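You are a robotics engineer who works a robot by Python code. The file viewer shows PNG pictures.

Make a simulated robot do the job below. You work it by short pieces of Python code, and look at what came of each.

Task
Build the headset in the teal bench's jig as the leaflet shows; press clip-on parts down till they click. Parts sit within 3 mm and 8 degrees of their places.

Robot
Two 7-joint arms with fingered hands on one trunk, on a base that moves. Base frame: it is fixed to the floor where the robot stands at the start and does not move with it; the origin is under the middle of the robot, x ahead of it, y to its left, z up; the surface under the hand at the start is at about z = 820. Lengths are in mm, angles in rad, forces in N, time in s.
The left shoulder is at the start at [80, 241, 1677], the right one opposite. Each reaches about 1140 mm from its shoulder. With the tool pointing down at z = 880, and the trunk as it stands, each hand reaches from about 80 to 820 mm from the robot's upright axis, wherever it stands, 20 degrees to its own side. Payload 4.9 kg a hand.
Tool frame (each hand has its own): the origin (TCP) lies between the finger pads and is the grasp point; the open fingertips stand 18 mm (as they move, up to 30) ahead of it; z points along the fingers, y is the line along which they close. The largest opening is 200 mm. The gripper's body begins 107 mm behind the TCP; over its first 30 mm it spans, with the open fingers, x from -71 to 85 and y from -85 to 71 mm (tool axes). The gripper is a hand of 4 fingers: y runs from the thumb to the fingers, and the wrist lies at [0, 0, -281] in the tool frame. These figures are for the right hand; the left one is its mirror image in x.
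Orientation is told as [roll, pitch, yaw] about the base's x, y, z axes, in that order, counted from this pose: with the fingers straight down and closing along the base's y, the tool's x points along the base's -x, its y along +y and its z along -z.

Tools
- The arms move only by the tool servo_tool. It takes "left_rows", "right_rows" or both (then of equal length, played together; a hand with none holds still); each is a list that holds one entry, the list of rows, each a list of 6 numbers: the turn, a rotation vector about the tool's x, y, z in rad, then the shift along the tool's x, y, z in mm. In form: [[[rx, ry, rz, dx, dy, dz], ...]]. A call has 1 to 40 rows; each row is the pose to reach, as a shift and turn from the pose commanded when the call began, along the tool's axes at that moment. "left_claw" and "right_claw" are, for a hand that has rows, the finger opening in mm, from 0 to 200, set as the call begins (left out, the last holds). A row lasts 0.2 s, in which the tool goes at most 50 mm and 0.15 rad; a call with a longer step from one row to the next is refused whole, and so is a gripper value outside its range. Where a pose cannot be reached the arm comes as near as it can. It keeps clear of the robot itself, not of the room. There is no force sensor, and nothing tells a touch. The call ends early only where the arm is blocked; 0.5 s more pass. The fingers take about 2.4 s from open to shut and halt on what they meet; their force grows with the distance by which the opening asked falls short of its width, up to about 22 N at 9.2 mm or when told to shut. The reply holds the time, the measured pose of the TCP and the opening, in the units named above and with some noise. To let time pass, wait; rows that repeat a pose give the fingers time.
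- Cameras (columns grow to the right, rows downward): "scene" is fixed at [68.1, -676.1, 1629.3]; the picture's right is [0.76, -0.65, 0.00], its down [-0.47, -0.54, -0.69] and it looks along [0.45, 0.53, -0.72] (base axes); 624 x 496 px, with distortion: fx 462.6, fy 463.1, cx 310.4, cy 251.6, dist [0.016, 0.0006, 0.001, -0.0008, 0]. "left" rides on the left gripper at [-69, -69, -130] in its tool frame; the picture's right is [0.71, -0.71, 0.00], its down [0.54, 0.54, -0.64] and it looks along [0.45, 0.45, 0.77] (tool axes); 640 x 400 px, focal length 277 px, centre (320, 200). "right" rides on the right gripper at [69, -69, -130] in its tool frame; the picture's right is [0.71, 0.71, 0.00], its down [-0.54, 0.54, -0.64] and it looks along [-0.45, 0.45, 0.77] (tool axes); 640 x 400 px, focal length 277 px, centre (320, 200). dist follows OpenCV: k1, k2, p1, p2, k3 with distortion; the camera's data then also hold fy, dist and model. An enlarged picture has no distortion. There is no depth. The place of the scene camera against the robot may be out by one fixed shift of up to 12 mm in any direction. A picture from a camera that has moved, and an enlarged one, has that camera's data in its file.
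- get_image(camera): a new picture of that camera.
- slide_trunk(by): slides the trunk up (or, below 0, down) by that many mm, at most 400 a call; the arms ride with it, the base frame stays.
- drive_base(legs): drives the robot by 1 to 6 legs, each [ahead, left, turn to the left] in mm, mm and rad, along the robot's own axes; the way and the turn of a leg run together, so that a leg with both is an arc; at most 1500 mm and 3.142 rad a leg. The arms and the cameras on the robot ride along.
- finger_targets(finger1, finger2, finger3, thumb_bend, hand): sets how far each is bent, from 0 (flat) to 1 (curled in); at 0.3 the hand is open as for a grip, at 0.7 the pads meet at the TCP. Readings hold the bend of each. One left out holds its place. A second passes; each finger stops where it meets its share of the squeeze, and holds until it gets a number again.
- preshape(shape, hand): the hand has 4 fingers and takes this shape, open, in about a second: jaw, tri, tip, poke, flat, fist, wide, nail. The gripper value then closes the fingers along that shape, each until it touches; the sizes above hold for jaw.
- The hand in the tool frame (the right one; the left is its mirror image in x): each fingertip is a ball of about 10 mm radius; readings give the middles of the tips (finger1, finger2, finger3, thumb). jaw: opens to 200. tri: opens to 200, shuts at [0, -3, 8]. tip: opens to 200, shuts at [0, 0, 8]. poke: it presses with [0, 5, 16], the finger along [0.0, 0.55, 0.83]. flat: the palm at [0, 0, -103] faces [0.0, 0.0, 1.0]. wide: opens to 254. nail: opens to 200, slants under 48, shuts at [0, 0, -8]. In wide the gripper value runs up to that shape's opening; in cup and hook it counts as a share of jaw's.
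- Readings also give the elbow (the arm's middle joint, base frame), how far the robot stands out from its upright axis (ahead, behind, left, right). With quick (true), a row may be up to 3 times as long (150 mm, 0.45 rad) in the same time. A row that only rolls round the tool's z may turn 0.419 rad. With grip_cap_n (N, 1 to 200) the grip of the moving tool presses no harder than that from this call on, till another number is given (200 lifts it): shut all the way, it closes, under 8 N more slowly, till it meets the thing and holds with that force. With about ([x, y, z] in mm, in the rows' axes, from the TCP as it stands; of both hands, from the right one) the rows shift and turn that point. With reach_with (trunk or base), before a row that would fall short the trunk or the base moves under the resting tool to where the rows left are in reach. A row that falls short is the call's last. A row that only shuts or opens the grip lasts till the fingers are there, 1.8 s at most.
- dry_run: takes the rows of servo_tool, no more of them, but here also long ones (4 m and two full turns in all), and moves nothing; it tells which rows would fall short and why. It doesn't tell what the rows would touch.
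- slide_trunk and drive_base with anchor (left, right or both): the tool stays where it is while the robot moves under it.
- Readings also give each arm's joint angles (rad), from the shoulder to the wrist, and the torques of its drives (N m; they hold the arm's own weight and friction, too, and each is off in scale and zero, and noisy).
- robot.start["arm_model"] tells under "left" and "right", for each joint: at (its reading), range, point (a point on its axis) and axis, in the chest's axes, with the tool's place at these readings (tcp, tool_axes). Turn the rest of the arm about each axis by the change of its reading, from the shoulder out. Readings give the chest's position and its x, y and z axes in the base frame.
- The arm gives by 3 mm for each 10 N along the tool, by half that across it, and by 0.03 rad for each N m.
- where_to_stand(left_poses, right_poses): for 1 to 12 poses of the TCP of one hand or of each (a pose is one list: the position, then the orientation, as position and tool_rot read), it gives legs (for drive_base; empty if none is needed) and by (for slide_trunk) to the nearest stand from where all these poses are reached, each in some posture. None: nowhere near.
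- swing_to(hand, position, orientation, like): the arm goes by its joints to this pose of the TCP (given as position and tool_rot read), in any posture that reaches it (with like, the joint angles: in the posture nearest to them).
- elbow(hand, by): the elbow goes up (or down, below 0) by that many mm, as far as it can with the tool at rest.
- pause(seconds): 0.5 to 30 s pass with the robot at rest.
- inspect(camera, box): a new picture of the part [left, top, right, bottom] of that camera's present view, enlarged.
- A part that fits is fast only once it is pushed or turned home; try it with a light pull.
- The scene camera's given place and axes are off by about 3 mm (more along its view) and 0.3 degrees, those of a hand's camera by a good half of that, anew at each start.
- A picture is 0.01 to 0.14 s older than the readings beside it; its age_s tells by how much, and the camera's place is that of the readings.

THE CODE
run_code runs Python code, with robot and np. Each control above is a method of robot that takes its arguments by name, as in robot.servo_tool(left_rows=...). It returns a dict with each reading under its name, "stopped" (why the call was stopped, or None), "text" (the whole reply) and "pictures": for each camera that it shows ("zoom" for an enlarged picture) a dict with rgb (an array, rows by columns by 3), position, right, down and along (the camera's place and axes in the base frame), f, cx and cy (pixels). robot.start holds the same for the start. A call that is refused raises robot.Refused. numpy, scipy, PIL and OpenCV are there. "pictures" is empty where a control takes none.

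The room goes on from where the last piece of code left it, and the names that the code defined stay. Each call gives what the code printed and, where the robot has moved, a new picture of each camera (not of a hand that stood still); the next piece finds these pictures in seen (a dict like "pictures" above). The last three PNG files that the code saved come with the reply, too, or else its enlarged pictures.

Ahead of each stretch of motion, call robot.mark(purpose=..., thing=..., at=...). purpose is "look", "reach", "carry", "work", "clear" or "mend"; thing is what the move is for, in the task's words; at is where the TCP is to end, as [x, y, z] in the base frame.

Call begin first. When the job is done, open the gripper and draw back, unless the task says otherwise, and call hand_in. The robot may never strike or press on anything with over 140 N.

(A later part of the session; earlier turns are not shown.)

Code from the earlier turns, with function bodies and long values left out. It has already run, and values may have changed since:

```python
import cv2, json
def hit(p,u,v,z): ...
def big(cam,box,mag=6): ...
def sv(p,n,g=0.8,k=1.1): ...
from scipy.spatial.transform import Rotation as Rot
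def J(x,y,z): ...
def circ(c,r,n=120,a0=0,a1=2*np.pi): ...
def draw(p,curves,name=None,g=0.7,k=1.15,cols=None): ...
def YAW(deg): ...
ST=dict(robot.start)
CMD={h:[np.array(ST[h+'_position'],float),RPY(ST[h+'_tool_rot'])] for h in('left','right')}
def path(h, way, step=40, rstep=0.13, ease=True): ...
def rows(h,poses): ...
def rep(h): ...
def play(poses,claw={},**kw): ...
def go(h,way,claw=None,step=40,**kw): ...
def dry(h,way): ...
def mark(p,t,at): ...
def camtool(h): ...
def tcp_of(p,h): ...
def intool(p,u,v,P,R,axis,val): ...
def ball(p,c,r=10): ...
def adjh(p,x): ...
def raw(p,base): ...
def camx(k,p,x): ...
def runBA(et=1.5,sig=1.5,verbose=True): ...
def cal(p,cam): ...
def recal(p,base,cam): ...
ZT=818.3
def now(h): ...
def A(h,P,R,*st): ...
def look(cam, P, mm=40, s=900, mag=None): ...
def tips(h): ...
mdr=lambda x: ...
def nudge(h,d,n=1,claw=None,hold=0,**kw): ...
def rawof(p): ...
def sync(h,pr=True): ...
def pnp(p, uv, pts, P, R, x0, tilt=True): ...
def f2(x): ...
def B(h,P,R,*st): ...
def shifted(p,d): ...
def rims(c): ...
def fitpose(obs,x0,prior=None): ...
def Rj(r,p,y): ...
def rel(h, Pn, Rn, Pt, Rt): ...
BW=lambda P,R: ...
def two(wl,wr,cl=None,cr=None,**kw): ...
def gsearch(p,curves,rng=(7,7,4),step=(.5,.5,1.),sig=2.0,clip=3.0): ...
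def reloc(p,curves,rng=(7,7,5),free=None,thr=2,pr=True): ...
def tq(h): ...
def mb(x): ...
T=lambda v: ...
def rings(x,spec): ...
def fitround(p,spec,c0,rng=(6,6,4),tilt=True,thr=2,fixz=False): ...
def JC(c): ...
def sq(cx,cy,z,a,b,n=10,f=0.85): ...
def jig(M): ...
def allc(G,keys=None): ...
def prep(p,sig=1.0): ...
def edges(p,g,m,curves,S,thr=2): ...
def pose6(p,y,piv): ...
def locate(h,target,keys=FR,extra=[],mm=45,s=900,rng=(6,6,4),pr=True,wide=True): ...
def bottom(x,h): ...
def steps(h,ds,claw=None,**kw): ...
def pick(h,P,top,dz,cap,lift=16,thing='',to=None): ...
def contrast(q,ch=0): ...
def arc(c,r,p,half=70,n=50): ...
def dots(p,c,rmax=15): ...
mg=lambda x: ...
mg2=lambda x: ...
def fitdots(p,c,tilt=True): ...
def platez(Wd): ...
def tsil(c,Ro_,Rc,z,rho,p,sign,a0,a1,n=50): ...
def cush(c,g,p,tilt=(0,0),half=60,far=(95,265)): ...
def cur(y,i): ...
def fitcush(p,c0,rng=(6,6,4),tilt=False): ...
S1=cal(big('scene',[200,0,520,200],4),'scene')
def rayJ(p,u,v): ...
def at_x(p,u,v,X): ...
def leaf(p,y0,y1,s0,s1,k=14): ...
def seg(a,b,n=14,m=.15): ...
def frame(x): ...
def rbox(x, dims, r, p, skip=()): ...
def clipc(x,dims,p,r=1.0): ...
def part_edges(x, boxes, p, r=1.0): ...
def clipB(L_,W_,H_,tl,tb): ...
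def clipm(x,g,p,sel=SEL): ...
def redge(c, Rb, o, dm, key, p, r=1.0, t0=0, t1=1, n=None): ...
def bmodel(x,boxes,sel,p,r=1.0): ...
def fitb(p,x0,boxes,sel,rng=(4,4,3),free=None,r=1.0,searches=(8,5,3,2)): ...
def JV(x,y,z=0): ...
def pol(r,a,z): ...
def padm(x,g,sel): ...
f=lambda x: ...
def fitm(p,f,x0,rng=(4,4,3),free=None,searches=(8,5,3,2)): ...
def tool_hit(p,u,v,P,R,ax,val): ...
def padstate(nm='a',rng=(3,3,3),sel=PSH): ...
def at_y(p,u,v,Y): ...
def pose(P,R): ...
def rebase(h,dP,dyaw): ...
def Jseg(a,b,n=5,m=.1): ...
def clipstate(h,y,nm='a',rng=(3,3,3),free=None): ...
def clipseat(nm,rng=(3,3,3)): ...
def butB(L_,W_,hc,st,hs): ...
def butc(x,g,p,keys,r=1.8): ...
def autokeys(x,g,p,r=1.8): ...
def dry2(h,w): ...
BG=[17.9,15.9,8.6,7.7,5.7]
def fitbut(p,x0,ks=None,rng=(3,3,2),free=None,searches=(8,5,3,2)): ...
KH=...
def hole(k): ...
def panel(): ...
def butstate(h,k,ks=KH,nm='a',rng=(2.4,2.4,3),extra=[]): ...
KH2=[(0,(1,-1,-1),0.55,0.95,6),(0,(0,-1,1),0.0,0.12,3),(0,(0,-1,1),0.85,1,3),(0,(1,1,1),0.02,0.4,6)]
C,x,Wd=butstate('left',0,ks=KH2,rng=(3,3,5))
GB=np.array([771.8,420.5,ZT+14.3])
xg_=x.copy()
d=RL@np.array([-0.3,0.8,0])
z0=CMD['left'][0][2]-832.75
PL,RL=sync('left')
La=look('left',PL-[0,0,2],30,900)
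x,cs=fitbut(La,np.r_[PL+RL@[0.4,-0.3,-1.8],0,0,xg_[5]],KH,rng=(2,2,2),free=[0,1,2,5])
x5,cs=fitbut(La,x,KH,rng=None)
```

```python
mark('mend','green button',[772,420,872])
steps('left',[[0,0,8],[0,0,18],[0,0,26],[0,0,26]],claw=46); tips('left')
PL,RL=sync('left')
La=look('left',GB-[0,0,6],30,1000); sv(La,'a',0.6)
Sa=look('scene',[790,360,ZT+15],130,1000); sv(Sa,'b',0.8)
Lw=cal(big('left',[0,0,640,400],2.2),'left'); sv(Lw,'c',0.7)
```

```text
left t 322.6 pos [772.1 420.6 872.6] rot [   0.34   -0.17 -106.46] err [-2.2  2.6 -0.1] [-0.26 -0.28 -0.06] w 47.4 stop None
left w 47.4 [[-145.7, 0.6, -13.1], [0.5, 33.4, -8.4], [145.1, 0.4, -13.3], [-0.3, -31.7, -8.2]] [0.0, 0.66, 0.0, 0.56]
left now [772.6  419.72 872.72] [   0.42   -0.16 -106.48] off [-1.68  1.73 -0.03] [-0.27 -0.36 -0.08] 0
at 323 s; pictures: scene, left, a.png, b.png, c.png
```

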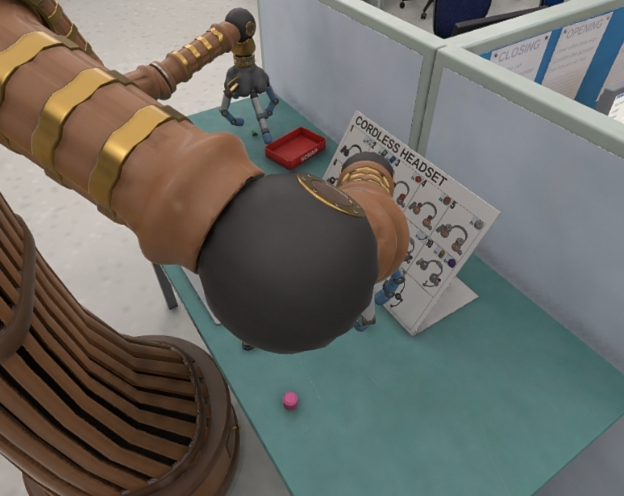

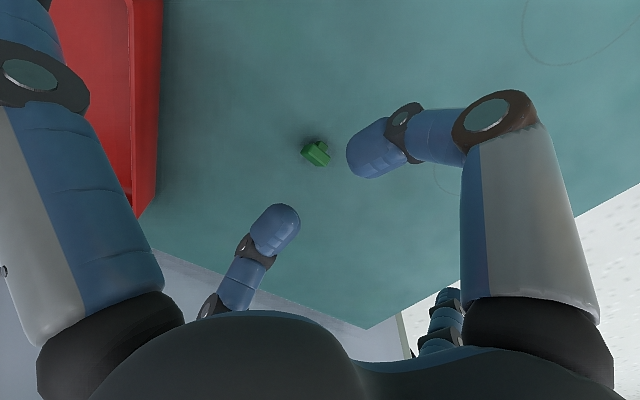

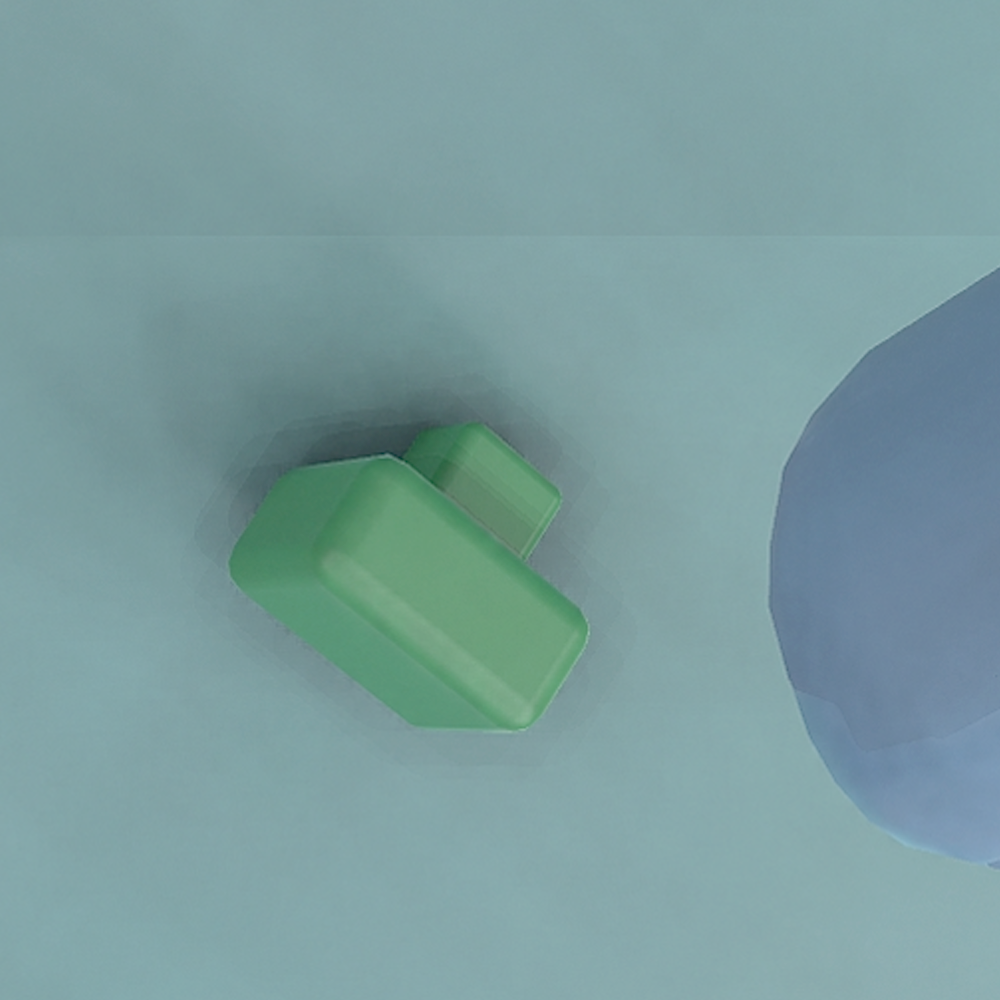

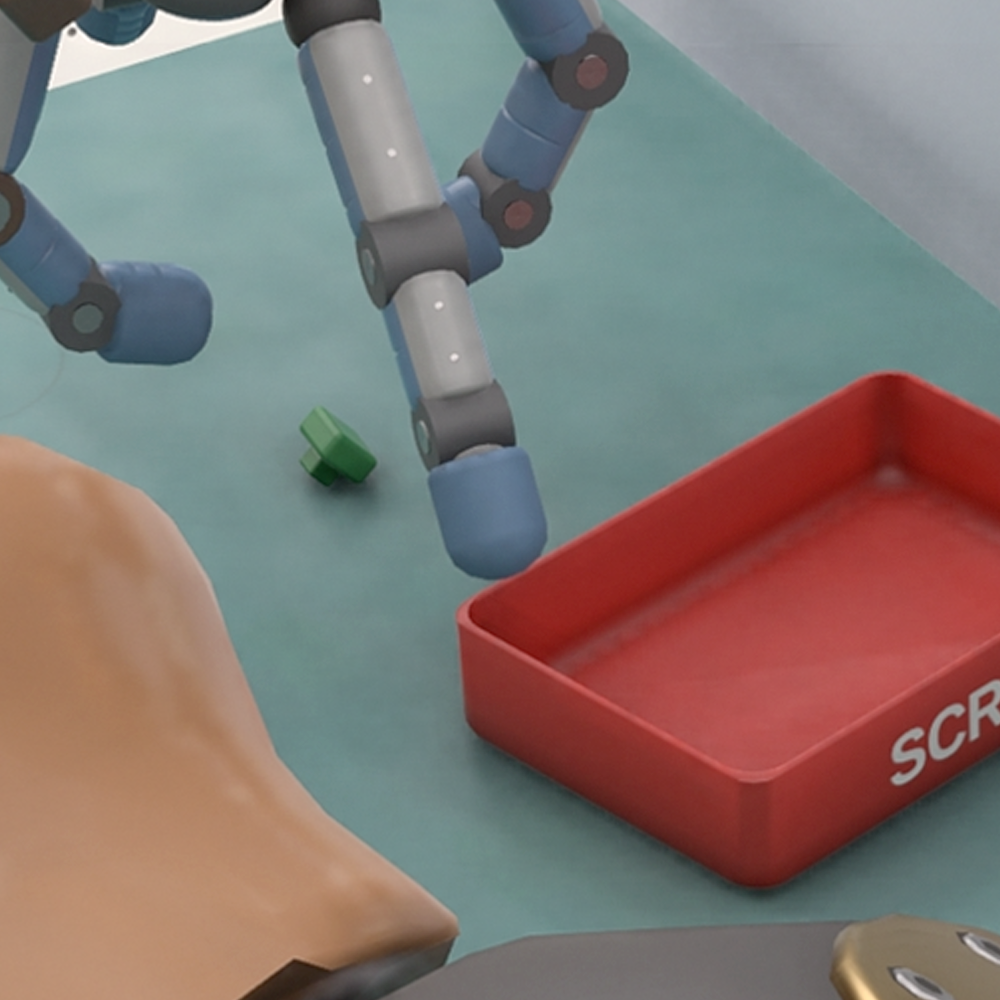

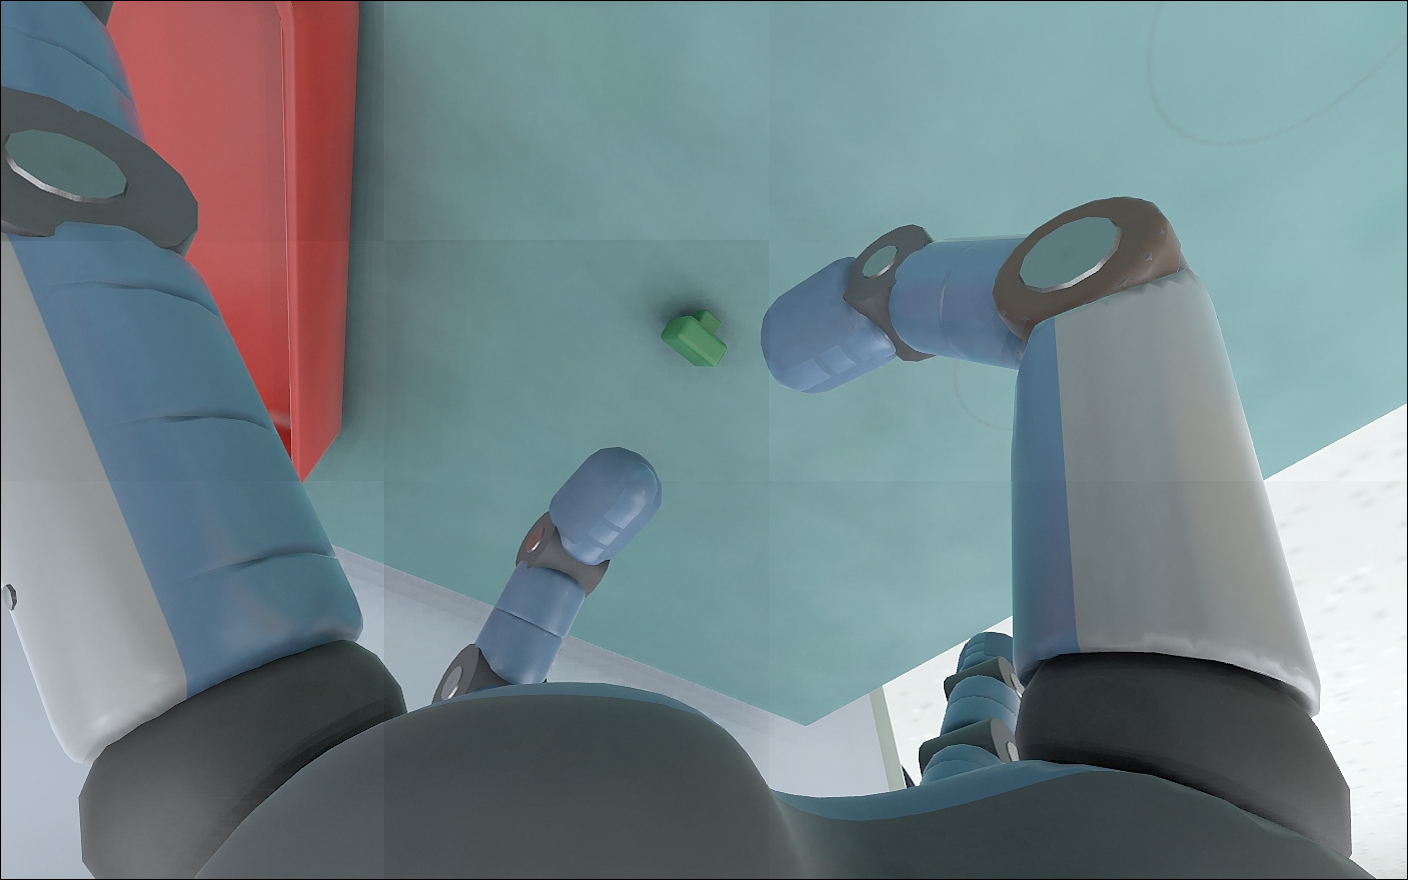

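```python
Sn=cal(big('scene',[200,0,520,200],4),'scene')
dif=np.concatenate([S1['rgb'][480:720,180:560],Sn['rgb'][480:720,180:560]],1); sv(cv2.resize(dif,None,fx=2,fy=2),'b')
for z in (30,35): print(z,'tray top corners',[hit(Sa,*uv,ZT+z).round(0).tolist() for uv in ((460,608),(755,775),(885,372))])
print('bottom',[hit(Sa,*uv,ZT).round(0).tolist() for uv in ((466,725),(762,888))])
print('cam: bottom edge',[hit(Lw,*uv,ZT).round(0).tolist() for uv in ((358,5),(341,432))],'top edge',[hit(Lw,*uv,ZT+30).round(0).tolist() for uv in ((295,5),(301,480))])
# button: yaw about z, then roll about its long axis
def xt(v): 
    Rb=Rot.from_euler('z',v[3]).as_matrix()@Rot.from_euler('x',v[4]).as_matrix(); return np.r_[v[:3],Rot.from_matrix(Rb).as_euler('xyz')]
obs=[(La,(-8.2,-7.2,-0.7),(232,568),1),(La,(-8.2,7.2,-0.7),(325,560),2),(La,(8.2,7.2,-0.7),(520,726),1),(La,(8.2,7.2,-7.9),(587,630),1),(La,(-8.2,7.2,-7.9),(385,457),1),(La,(-3.6,3.6,-14),(478,424),1),(La,(3.6,3.6,-14),(561,498),1)]
x,res_=fitpose(obs,np.r_[780,418,ZT+11.5,np.radians(54),0,np.radians(73)]); print(x[:3].round(1),np.degrees(x[3:]).round(1),np.abs(res_).max())
f=lambda x:rbox(x,BG[:3],1.8,La)[0]
ks=autokeys(x,BG,La); x,cs=fitm(La,lambda x:butc(x,BG,La,ks),x,rng=None); c,Rb=frame(x); xg2=x.copy()
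draw(La,cs+rbox(np.r_[c+Rb@[0,0,-8.6],x[3:]],(7.8,7.8,5.7),.6,La)[0],'a',0.6)
print('A',c+Rb@[0,-3.9,-14.3],'C',c+Rb@[0,7.95,0],'B',c+Rb@[0,-7.95,-8.6], 'TCP',PL)
```

```text
30 tray top corners [[739.0, 308.0, 848.0], [749.0, 204.0, 848.0], [890.0, 323.0, 848.0]]
35 tray top corners [[735.0, 302.0, 853.0], [745.0, 199.0, 853.0], [884.0, 316.0, 853.0]]
bottom [[734.0, 303.0, 818.0], [747.0, 201.0, 818.0]]
cam: bottom edge [[740.0, 303.0, 818.0], [888.0, 319.0, 818.0]] top edge [[738.0, 303.0, 848.0], [885.0, 318.0, 848.0]]
[782.8 417.5 830.6] [50.4 -1.9 75.9] 0.2318026025647326
fit [783.19 417.66 830.17] [48.17  0.22 75.09] (0.23, 51, 58)
A [775.395 419.684 817.727] C [778.073 419.045 836.094] B [782.11  417.899 818.511] TCP [772.601 419.717 872.716]
at 323 s; pictures: b.png, a.png
```

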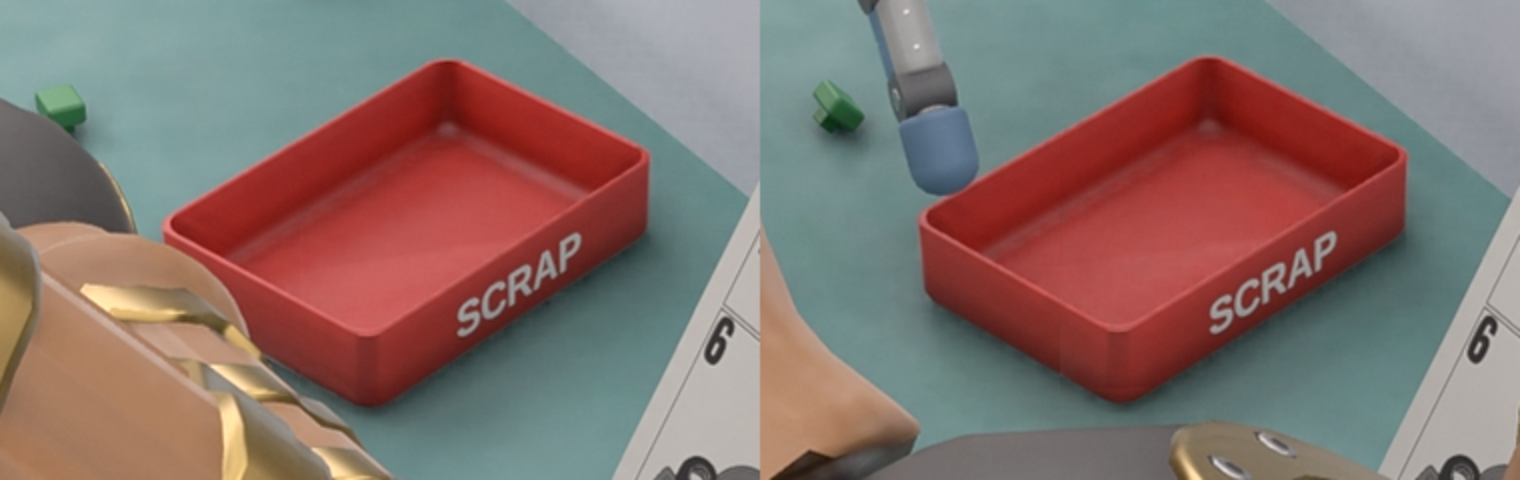

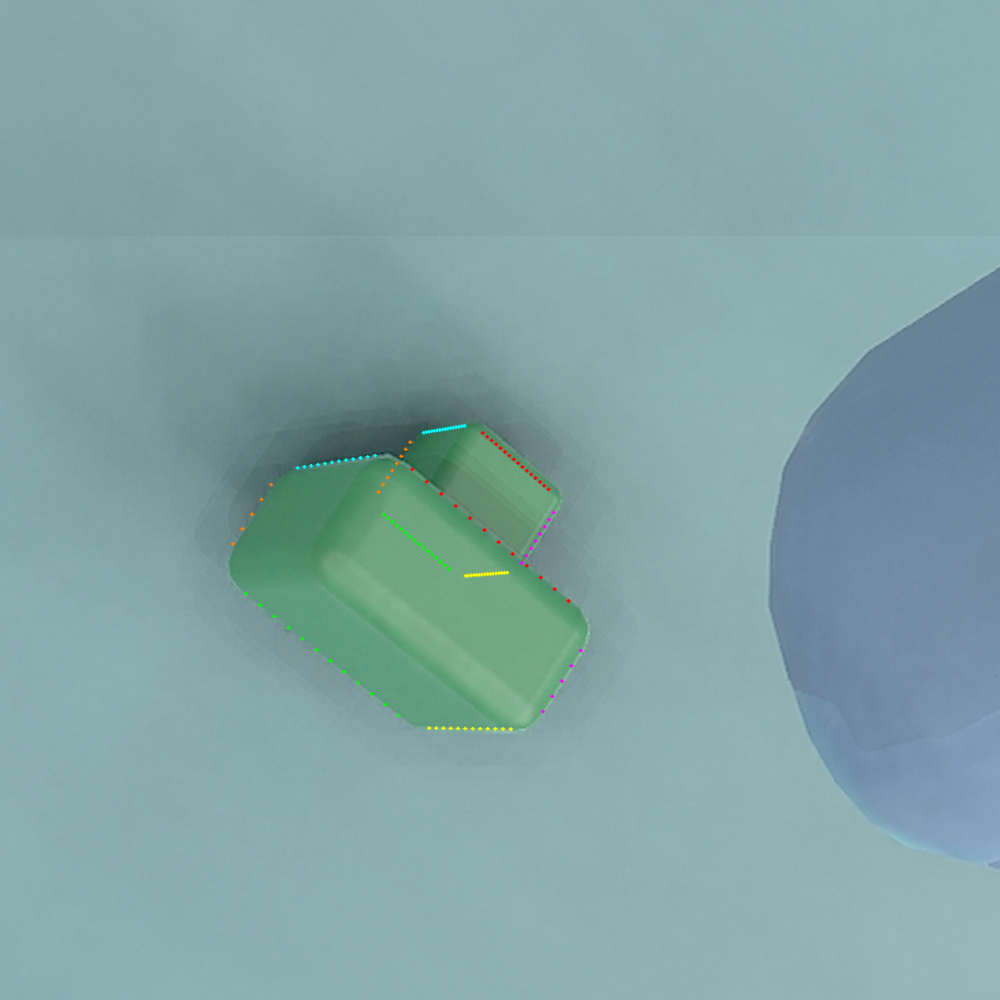

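```python
ZC=820.2
Ac=np.array([776.1,417.5,ZC]); ex=np.array([np.cos(np.radians(-14.7)),np.sin(np.radians(-14.7)),0])
Rl=YAW(-115); f2=np.array([0,55,8.])
def ballpose(X,Z): return Ac+ex*X+[0,0,Z]-Rl@f2
print(ballpose(16,24.5), ballpose(16,24.5)+Rl@[-145,0,-13])
mark('mend','green button',ballpose(-2,26))
go('left',[(ballpose(24,52),Rl,12),(ballpose(18,42),Rl,4)],claw=90); tips('left')
f2=np.array(ST['left_fingertips'][1])
PL,RL=sync('left')
La=look('left',[780,418,ZT+20],50,1000); sv(La,'a',0.6)
```

```text
[741.729 436.684 852.7  ] [680.45  305.269 865.7  ]
left t 324.4 pos [741.9 438.5 870.7] rot [   0.29   -0.11 -114.88] err [-1.8  2.3  0.5] [-0.22 -0.21  0.12] w 89.4 stop None
left w 89.4 [[-145.7, 0.6, -13.1], [0.8, 53.7, 8.2], [145.1, 0.4, -13.3], [-0.7, -55.3, 8.2]] [0.0, 0.52, 0.0, 0.52]
left now [741.3  438.11 869.34] [   0.27   -0.07 -115.06] off [-2.36  1.93 -0.86] [-0.18 -0.21 -0.06] 0
at 324 s; pictures: scene, left, a.png
```

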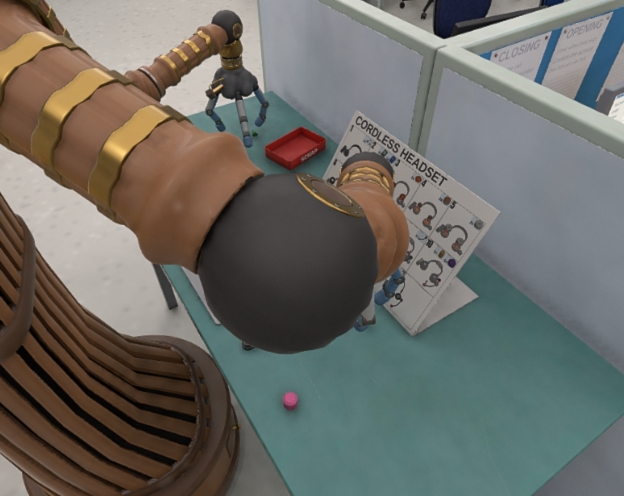

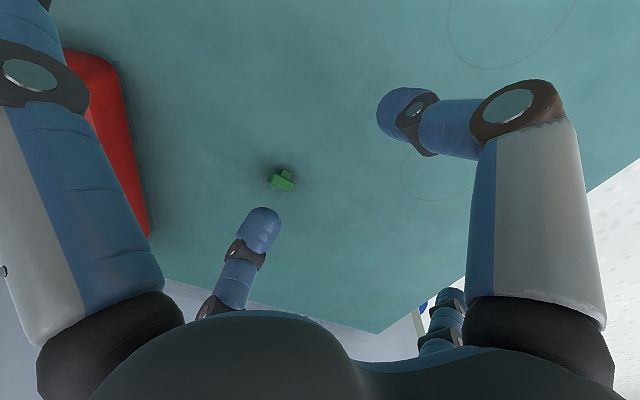

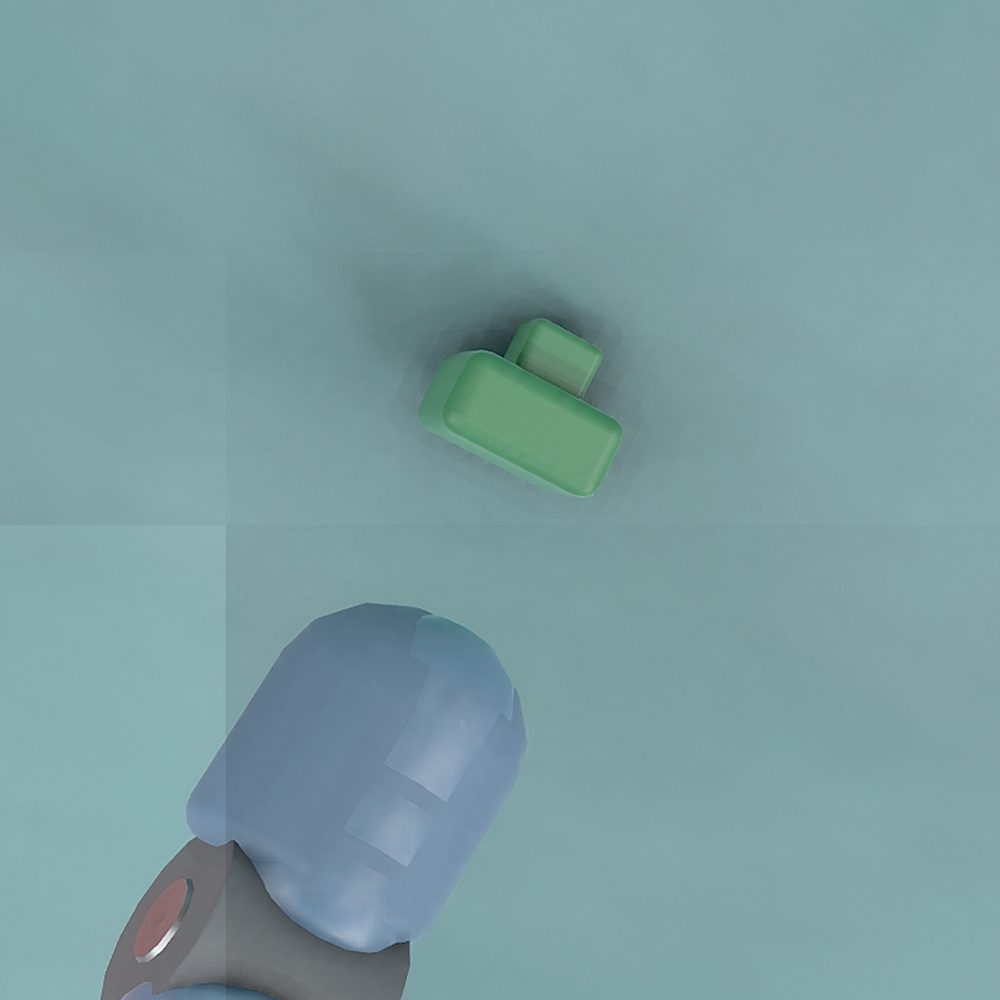

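```python
o=PL-CMD['left'][0]
x0=xg2.copy(); x0[2]=ZC+o[2]+12.0
ks=autokeys(x0,BG,La); x,cs=fitm(La,lambda x:butc(x,BG,La,ks),x0,rng=(3,3,0),free=[0,1,3,5]); c,Rb=frame(x)
x_,_=fitm(La,lambda x:butc(x,BG,La,ks),x,rng=None)
A=c+Rb@[0,-3.9,-14.3]-o; Cc=c+Rb@[0,7.95,0]-o; print('A cmd',A,'C',Cc,'was',Ac)
draw(La,cs+[PL+RL@f2+circ([0,0,0],10,30)],'a',0.6)
```

```text
fit [780.67 417.38 831.34] [47.57  0.22 75.37] (0.29, 50, 57)
fit [781.35 417.41 830.43] [47.44 -0.96 75.73] (0.19, 54, 57)
A cmd [775.351 417.402 819.674] C [777.846 416.825 838.068] was [776.1 417.5 820.2]
at 324 s; pictures: a.png
```

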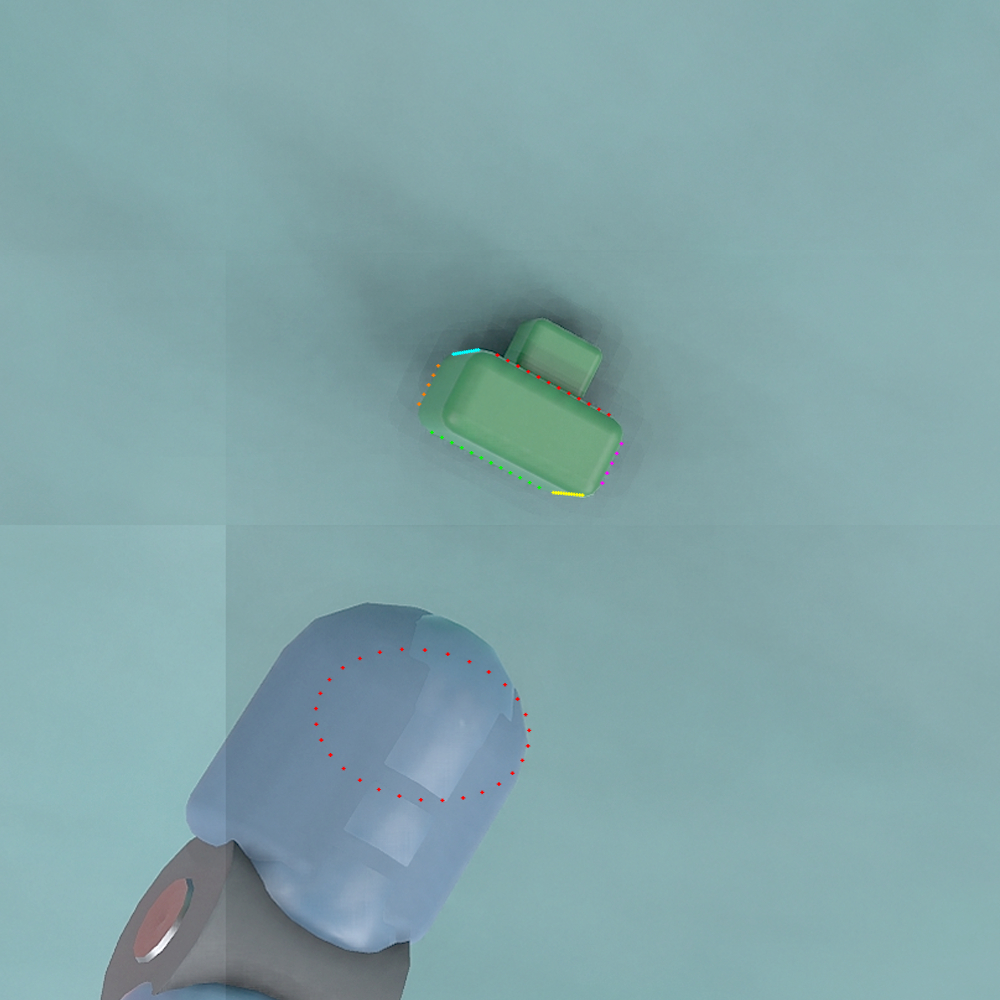

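```python
Ac=np.array([775.7,417.45,820.0])
pts=[(17,33),(15.5,26.5),(13,24.5),(10.5,24.5),(8,24.9),(5.5,25.3),(3,25.6),(0.5,25.8),(-2,26),(-3.5,29),(-3.5,37),(-3.5,44)]
play({'left':[(ballpose(X,Z),Rl) for X,Z in pts]}); tips('left')
PL,RL=sync('left')
La=look('left',[772,420,ZT+12],40,1000); sv(La,'a',0.6)
Sa=look('scene',[772,420,ZT+10],60,700); sv(Sa,'b',0.8)
```

```text
left t 327.3 pos [722.2 443.9 873.3] rot [   0.4    -0.11 -115.05] err [-1.1  3.6  1.1] [-0.27 -0.31 -0.05] w 90.6 stop None
left w 90.6 [[-145.7, 0.6, -13.1], [-0.1, 55.1, 8.6], [145.1, 0.4, -13.3], [-0.7, -55.3, 8.2]] [0.0, 0.52, 0.0, 0.52]
left now [721.46 442.85 872.48] [   0.3     0.01 -115.06] off [-1.85  2.54  0.28] [-0.12 -0.28 -0.06] 0
at 327 s; pictures: scene, left, a.png, b.png
```

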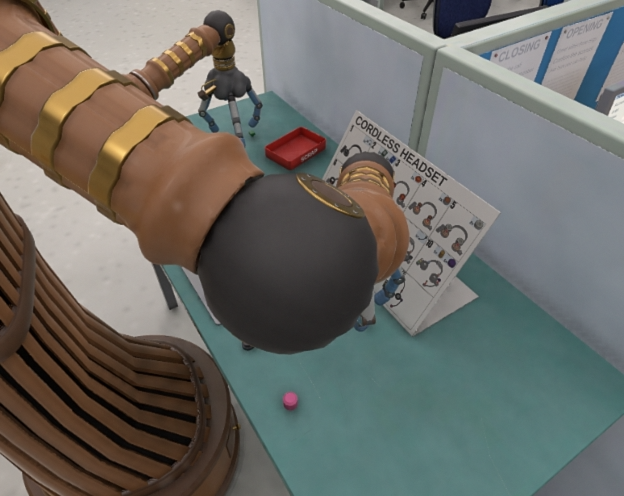

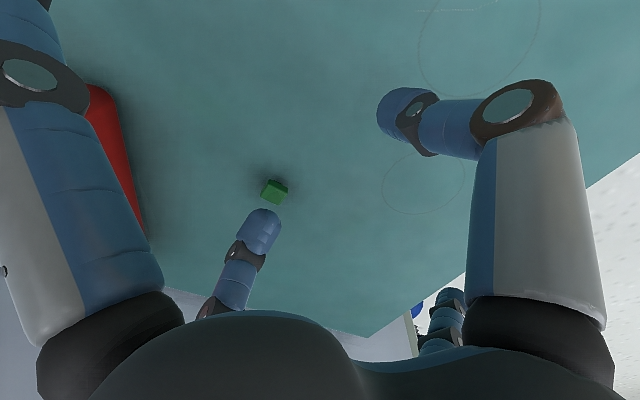

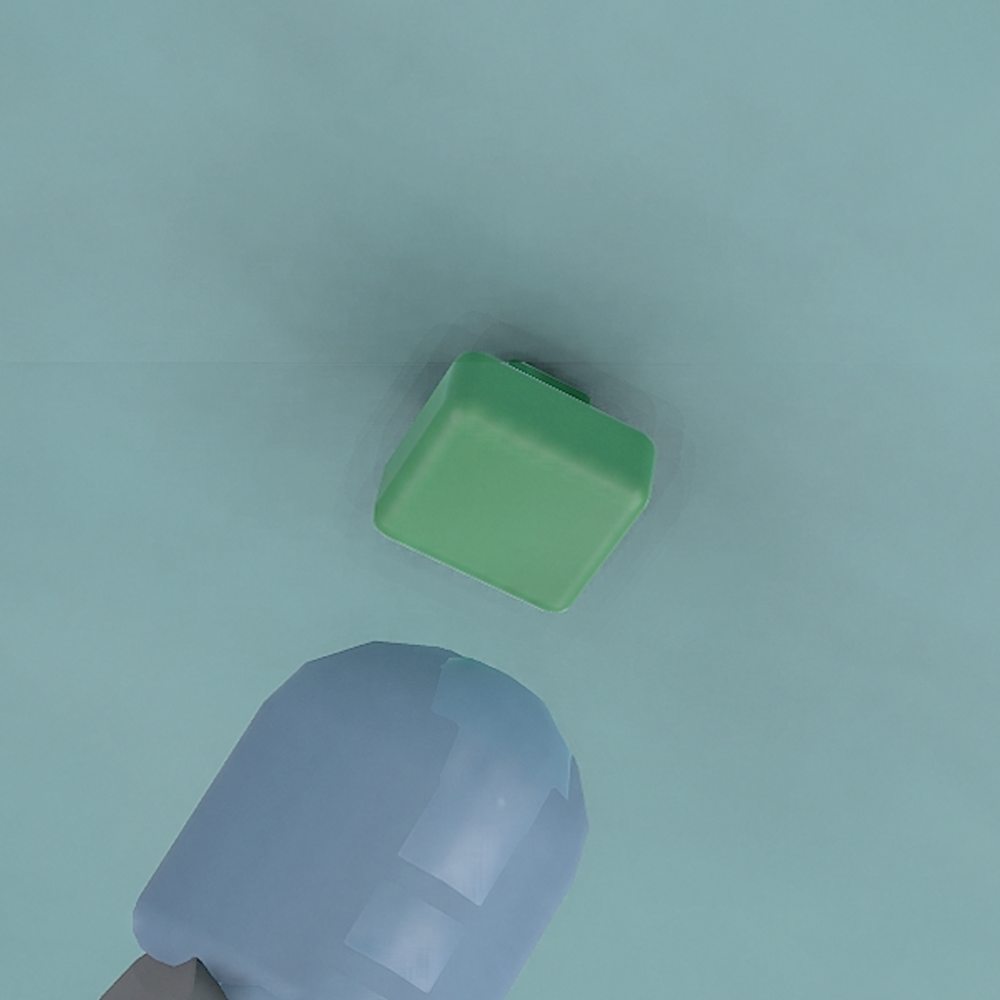

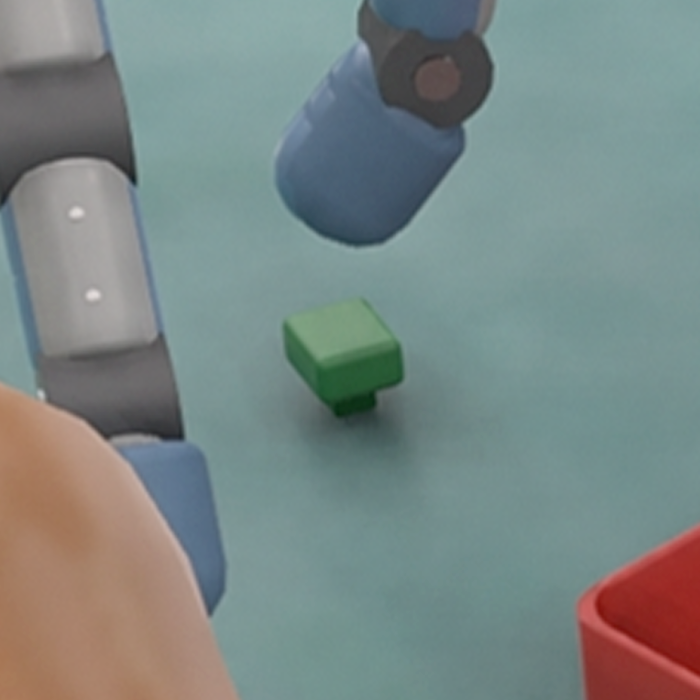

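```python
o=PL-CMD['left'][0]
x,cs=fitbut(La,np.r_[770,420,820.1+o[2]+14.3,0,0,np.radians(75)],rng=(4,4,0),free=[0,1,5]); xg_=x.copy(); draw(La,cs,'a')
x_,_=fitbut(La,x,rng=None,free=[0,1,2,5])
gc=x[:3]-o; print('cmd frame',gc)
Lw=cal(big('left',[0,0,320,300],3),'left'); sv(Lw,'b',0.7)
print('tray',[hit(Sa,*uv,ZT+35).round(0) for uv in ((578,603),)])
Sb=look('scene',[790,300,ZT+15],130,1000); sv(Sb,'c',0.8)
for yaw in (-105,-110,-115,-120):
    print(yaw,[(x[:3]+YAW(yaw)@[-r,0,0]).round(0)[:2].tolist() for r in (120,145)])
```

```text
fit [769.84 420.78 834.68] [ 0.    0.   76.93] (0.3, 41, 55)
fit [771.59 420.82 832.63] [ 0.    0.   76.87] (0.18, 50, 57)
cmd frame [771.689 418.24  834.4  ]
tray [array([733., 301., 853.])]
-105 [[739.0, 305.0], [732.0, 281.0]]
-110 [[729.0, 308.0], [720.0, 285.0]]
-115 [[719.0, 312.0], [709.0, 289.0]]
-120 [[710.0, 317.0], [697.0, 295.0]]
at 327 s; pictures: a.png, b.png, c.png
```

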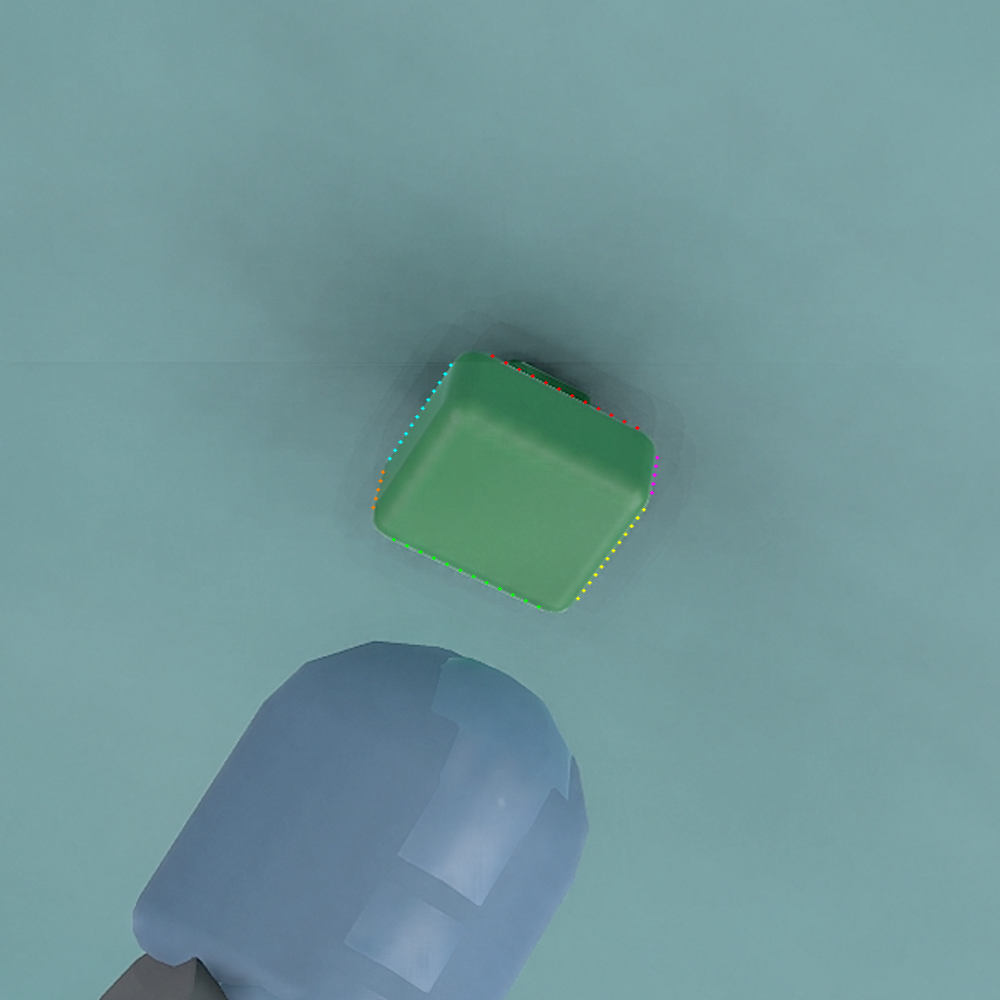

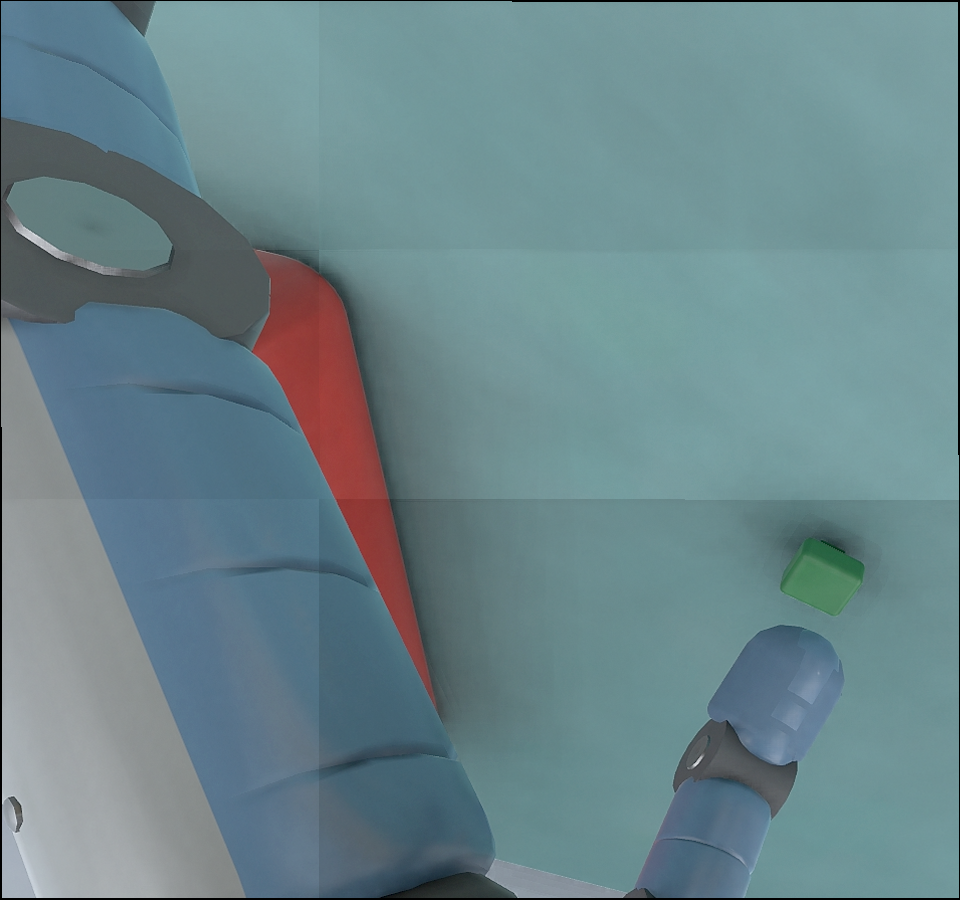

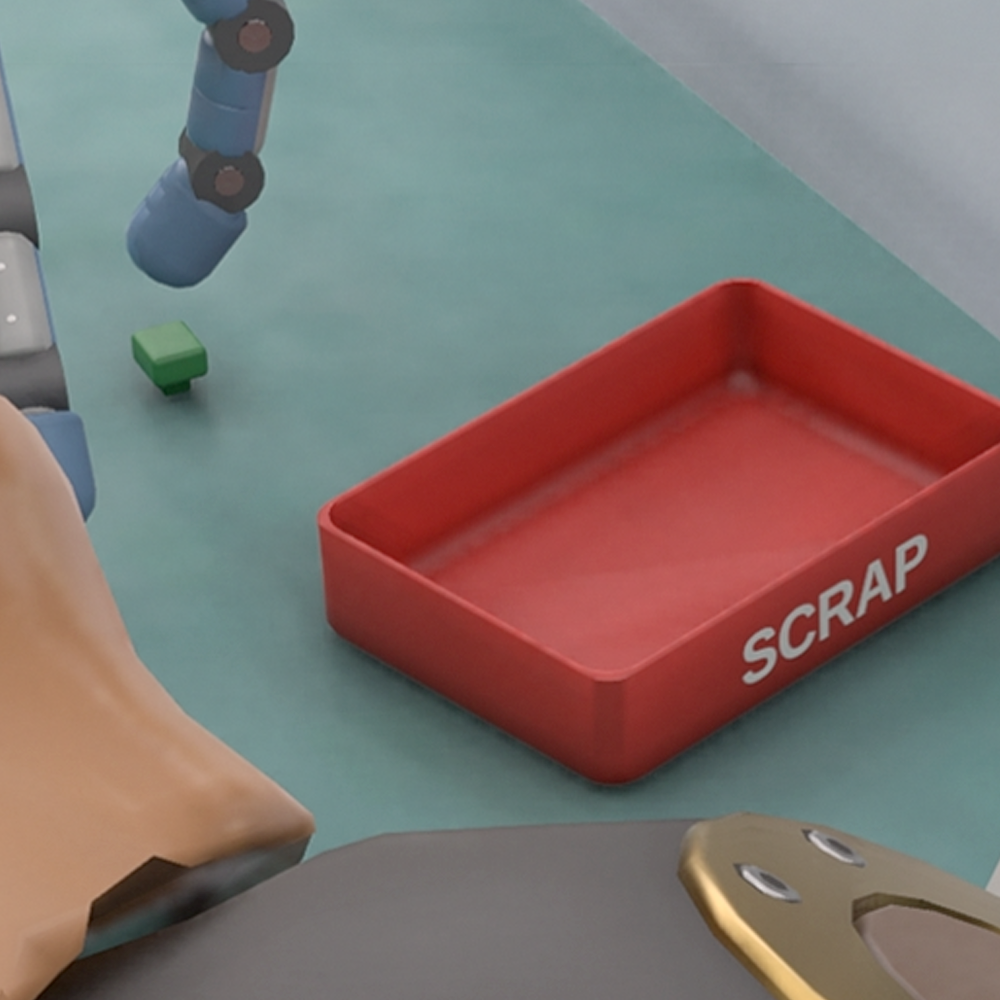

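```python
Rl=YAW(-114)
mark('reach','green button',[770,421,832])
go('left',[(np.array([752,426,872.]),Rl,12),(np.r_[gc[:2]+[0.5,0],862],Rl,7),(np.r_[gc[:2]+[0.5,0],850],Rl,4)],claw=34); tips('left')
PL,RL=sync('left'); o=PL-CMD['left'][0]
La=look('left',PL-[0,0,18],40,1000)
x,cs=fitbut(La,np.r_[gc[:2]+o[:2],819.5+o[2]+14.3,0,0,xg_[5]],rng=(3,3,0),free=[0,1,5]); print(RL.T@(x[:3]-PL)); draw(La,cs,'a'); xg3=x.copy()
x_,_=fitbut(La,x,rng=None,free=[0,1,2,5]); print(RL.T@(x_[:3]-PL),'table',x_[2]-o[2]-14.3)
Sb=look('scene',[750,360,ZT+25],90,1000); sv(Sb,'c',0.8)
```

```text
left t 329.8 pos [770.2 421.4 851.1] rot [   0.11   -0.11 -114.02] err [-2.   3.2  1.1] [-0.15 -0.06 -0.02] w 34.2 stop None
left w 34.2 [[-145.7, 0.6, -13.1], [0.1, 26.8, -8.5], [145.1, 0.4, -13.3], [-0.2, -26.3, -8.1]] [0.0, 0.69, 0.0, 0.58]
left now [770.27 420.32 849.4 ] [   0.19   -0.19 -113.94] off [-1.92  2.08 -0.6 ] [-0.25 -0.1   0.06] 0
fit [770.06 421.01 833.2 ] [ 0.    0.   76.76] (0.21, 42, 51)
[ 0.595 -0.526 16.196]
fit [770.6  421.2  832.42] [ 0.    0.   76.91] (0.22, 42, 53)
[ 0.989 -0.115 16.985] table 818.7115014628582
at 330 s; pictures: scene, left, a.png, c.png
```

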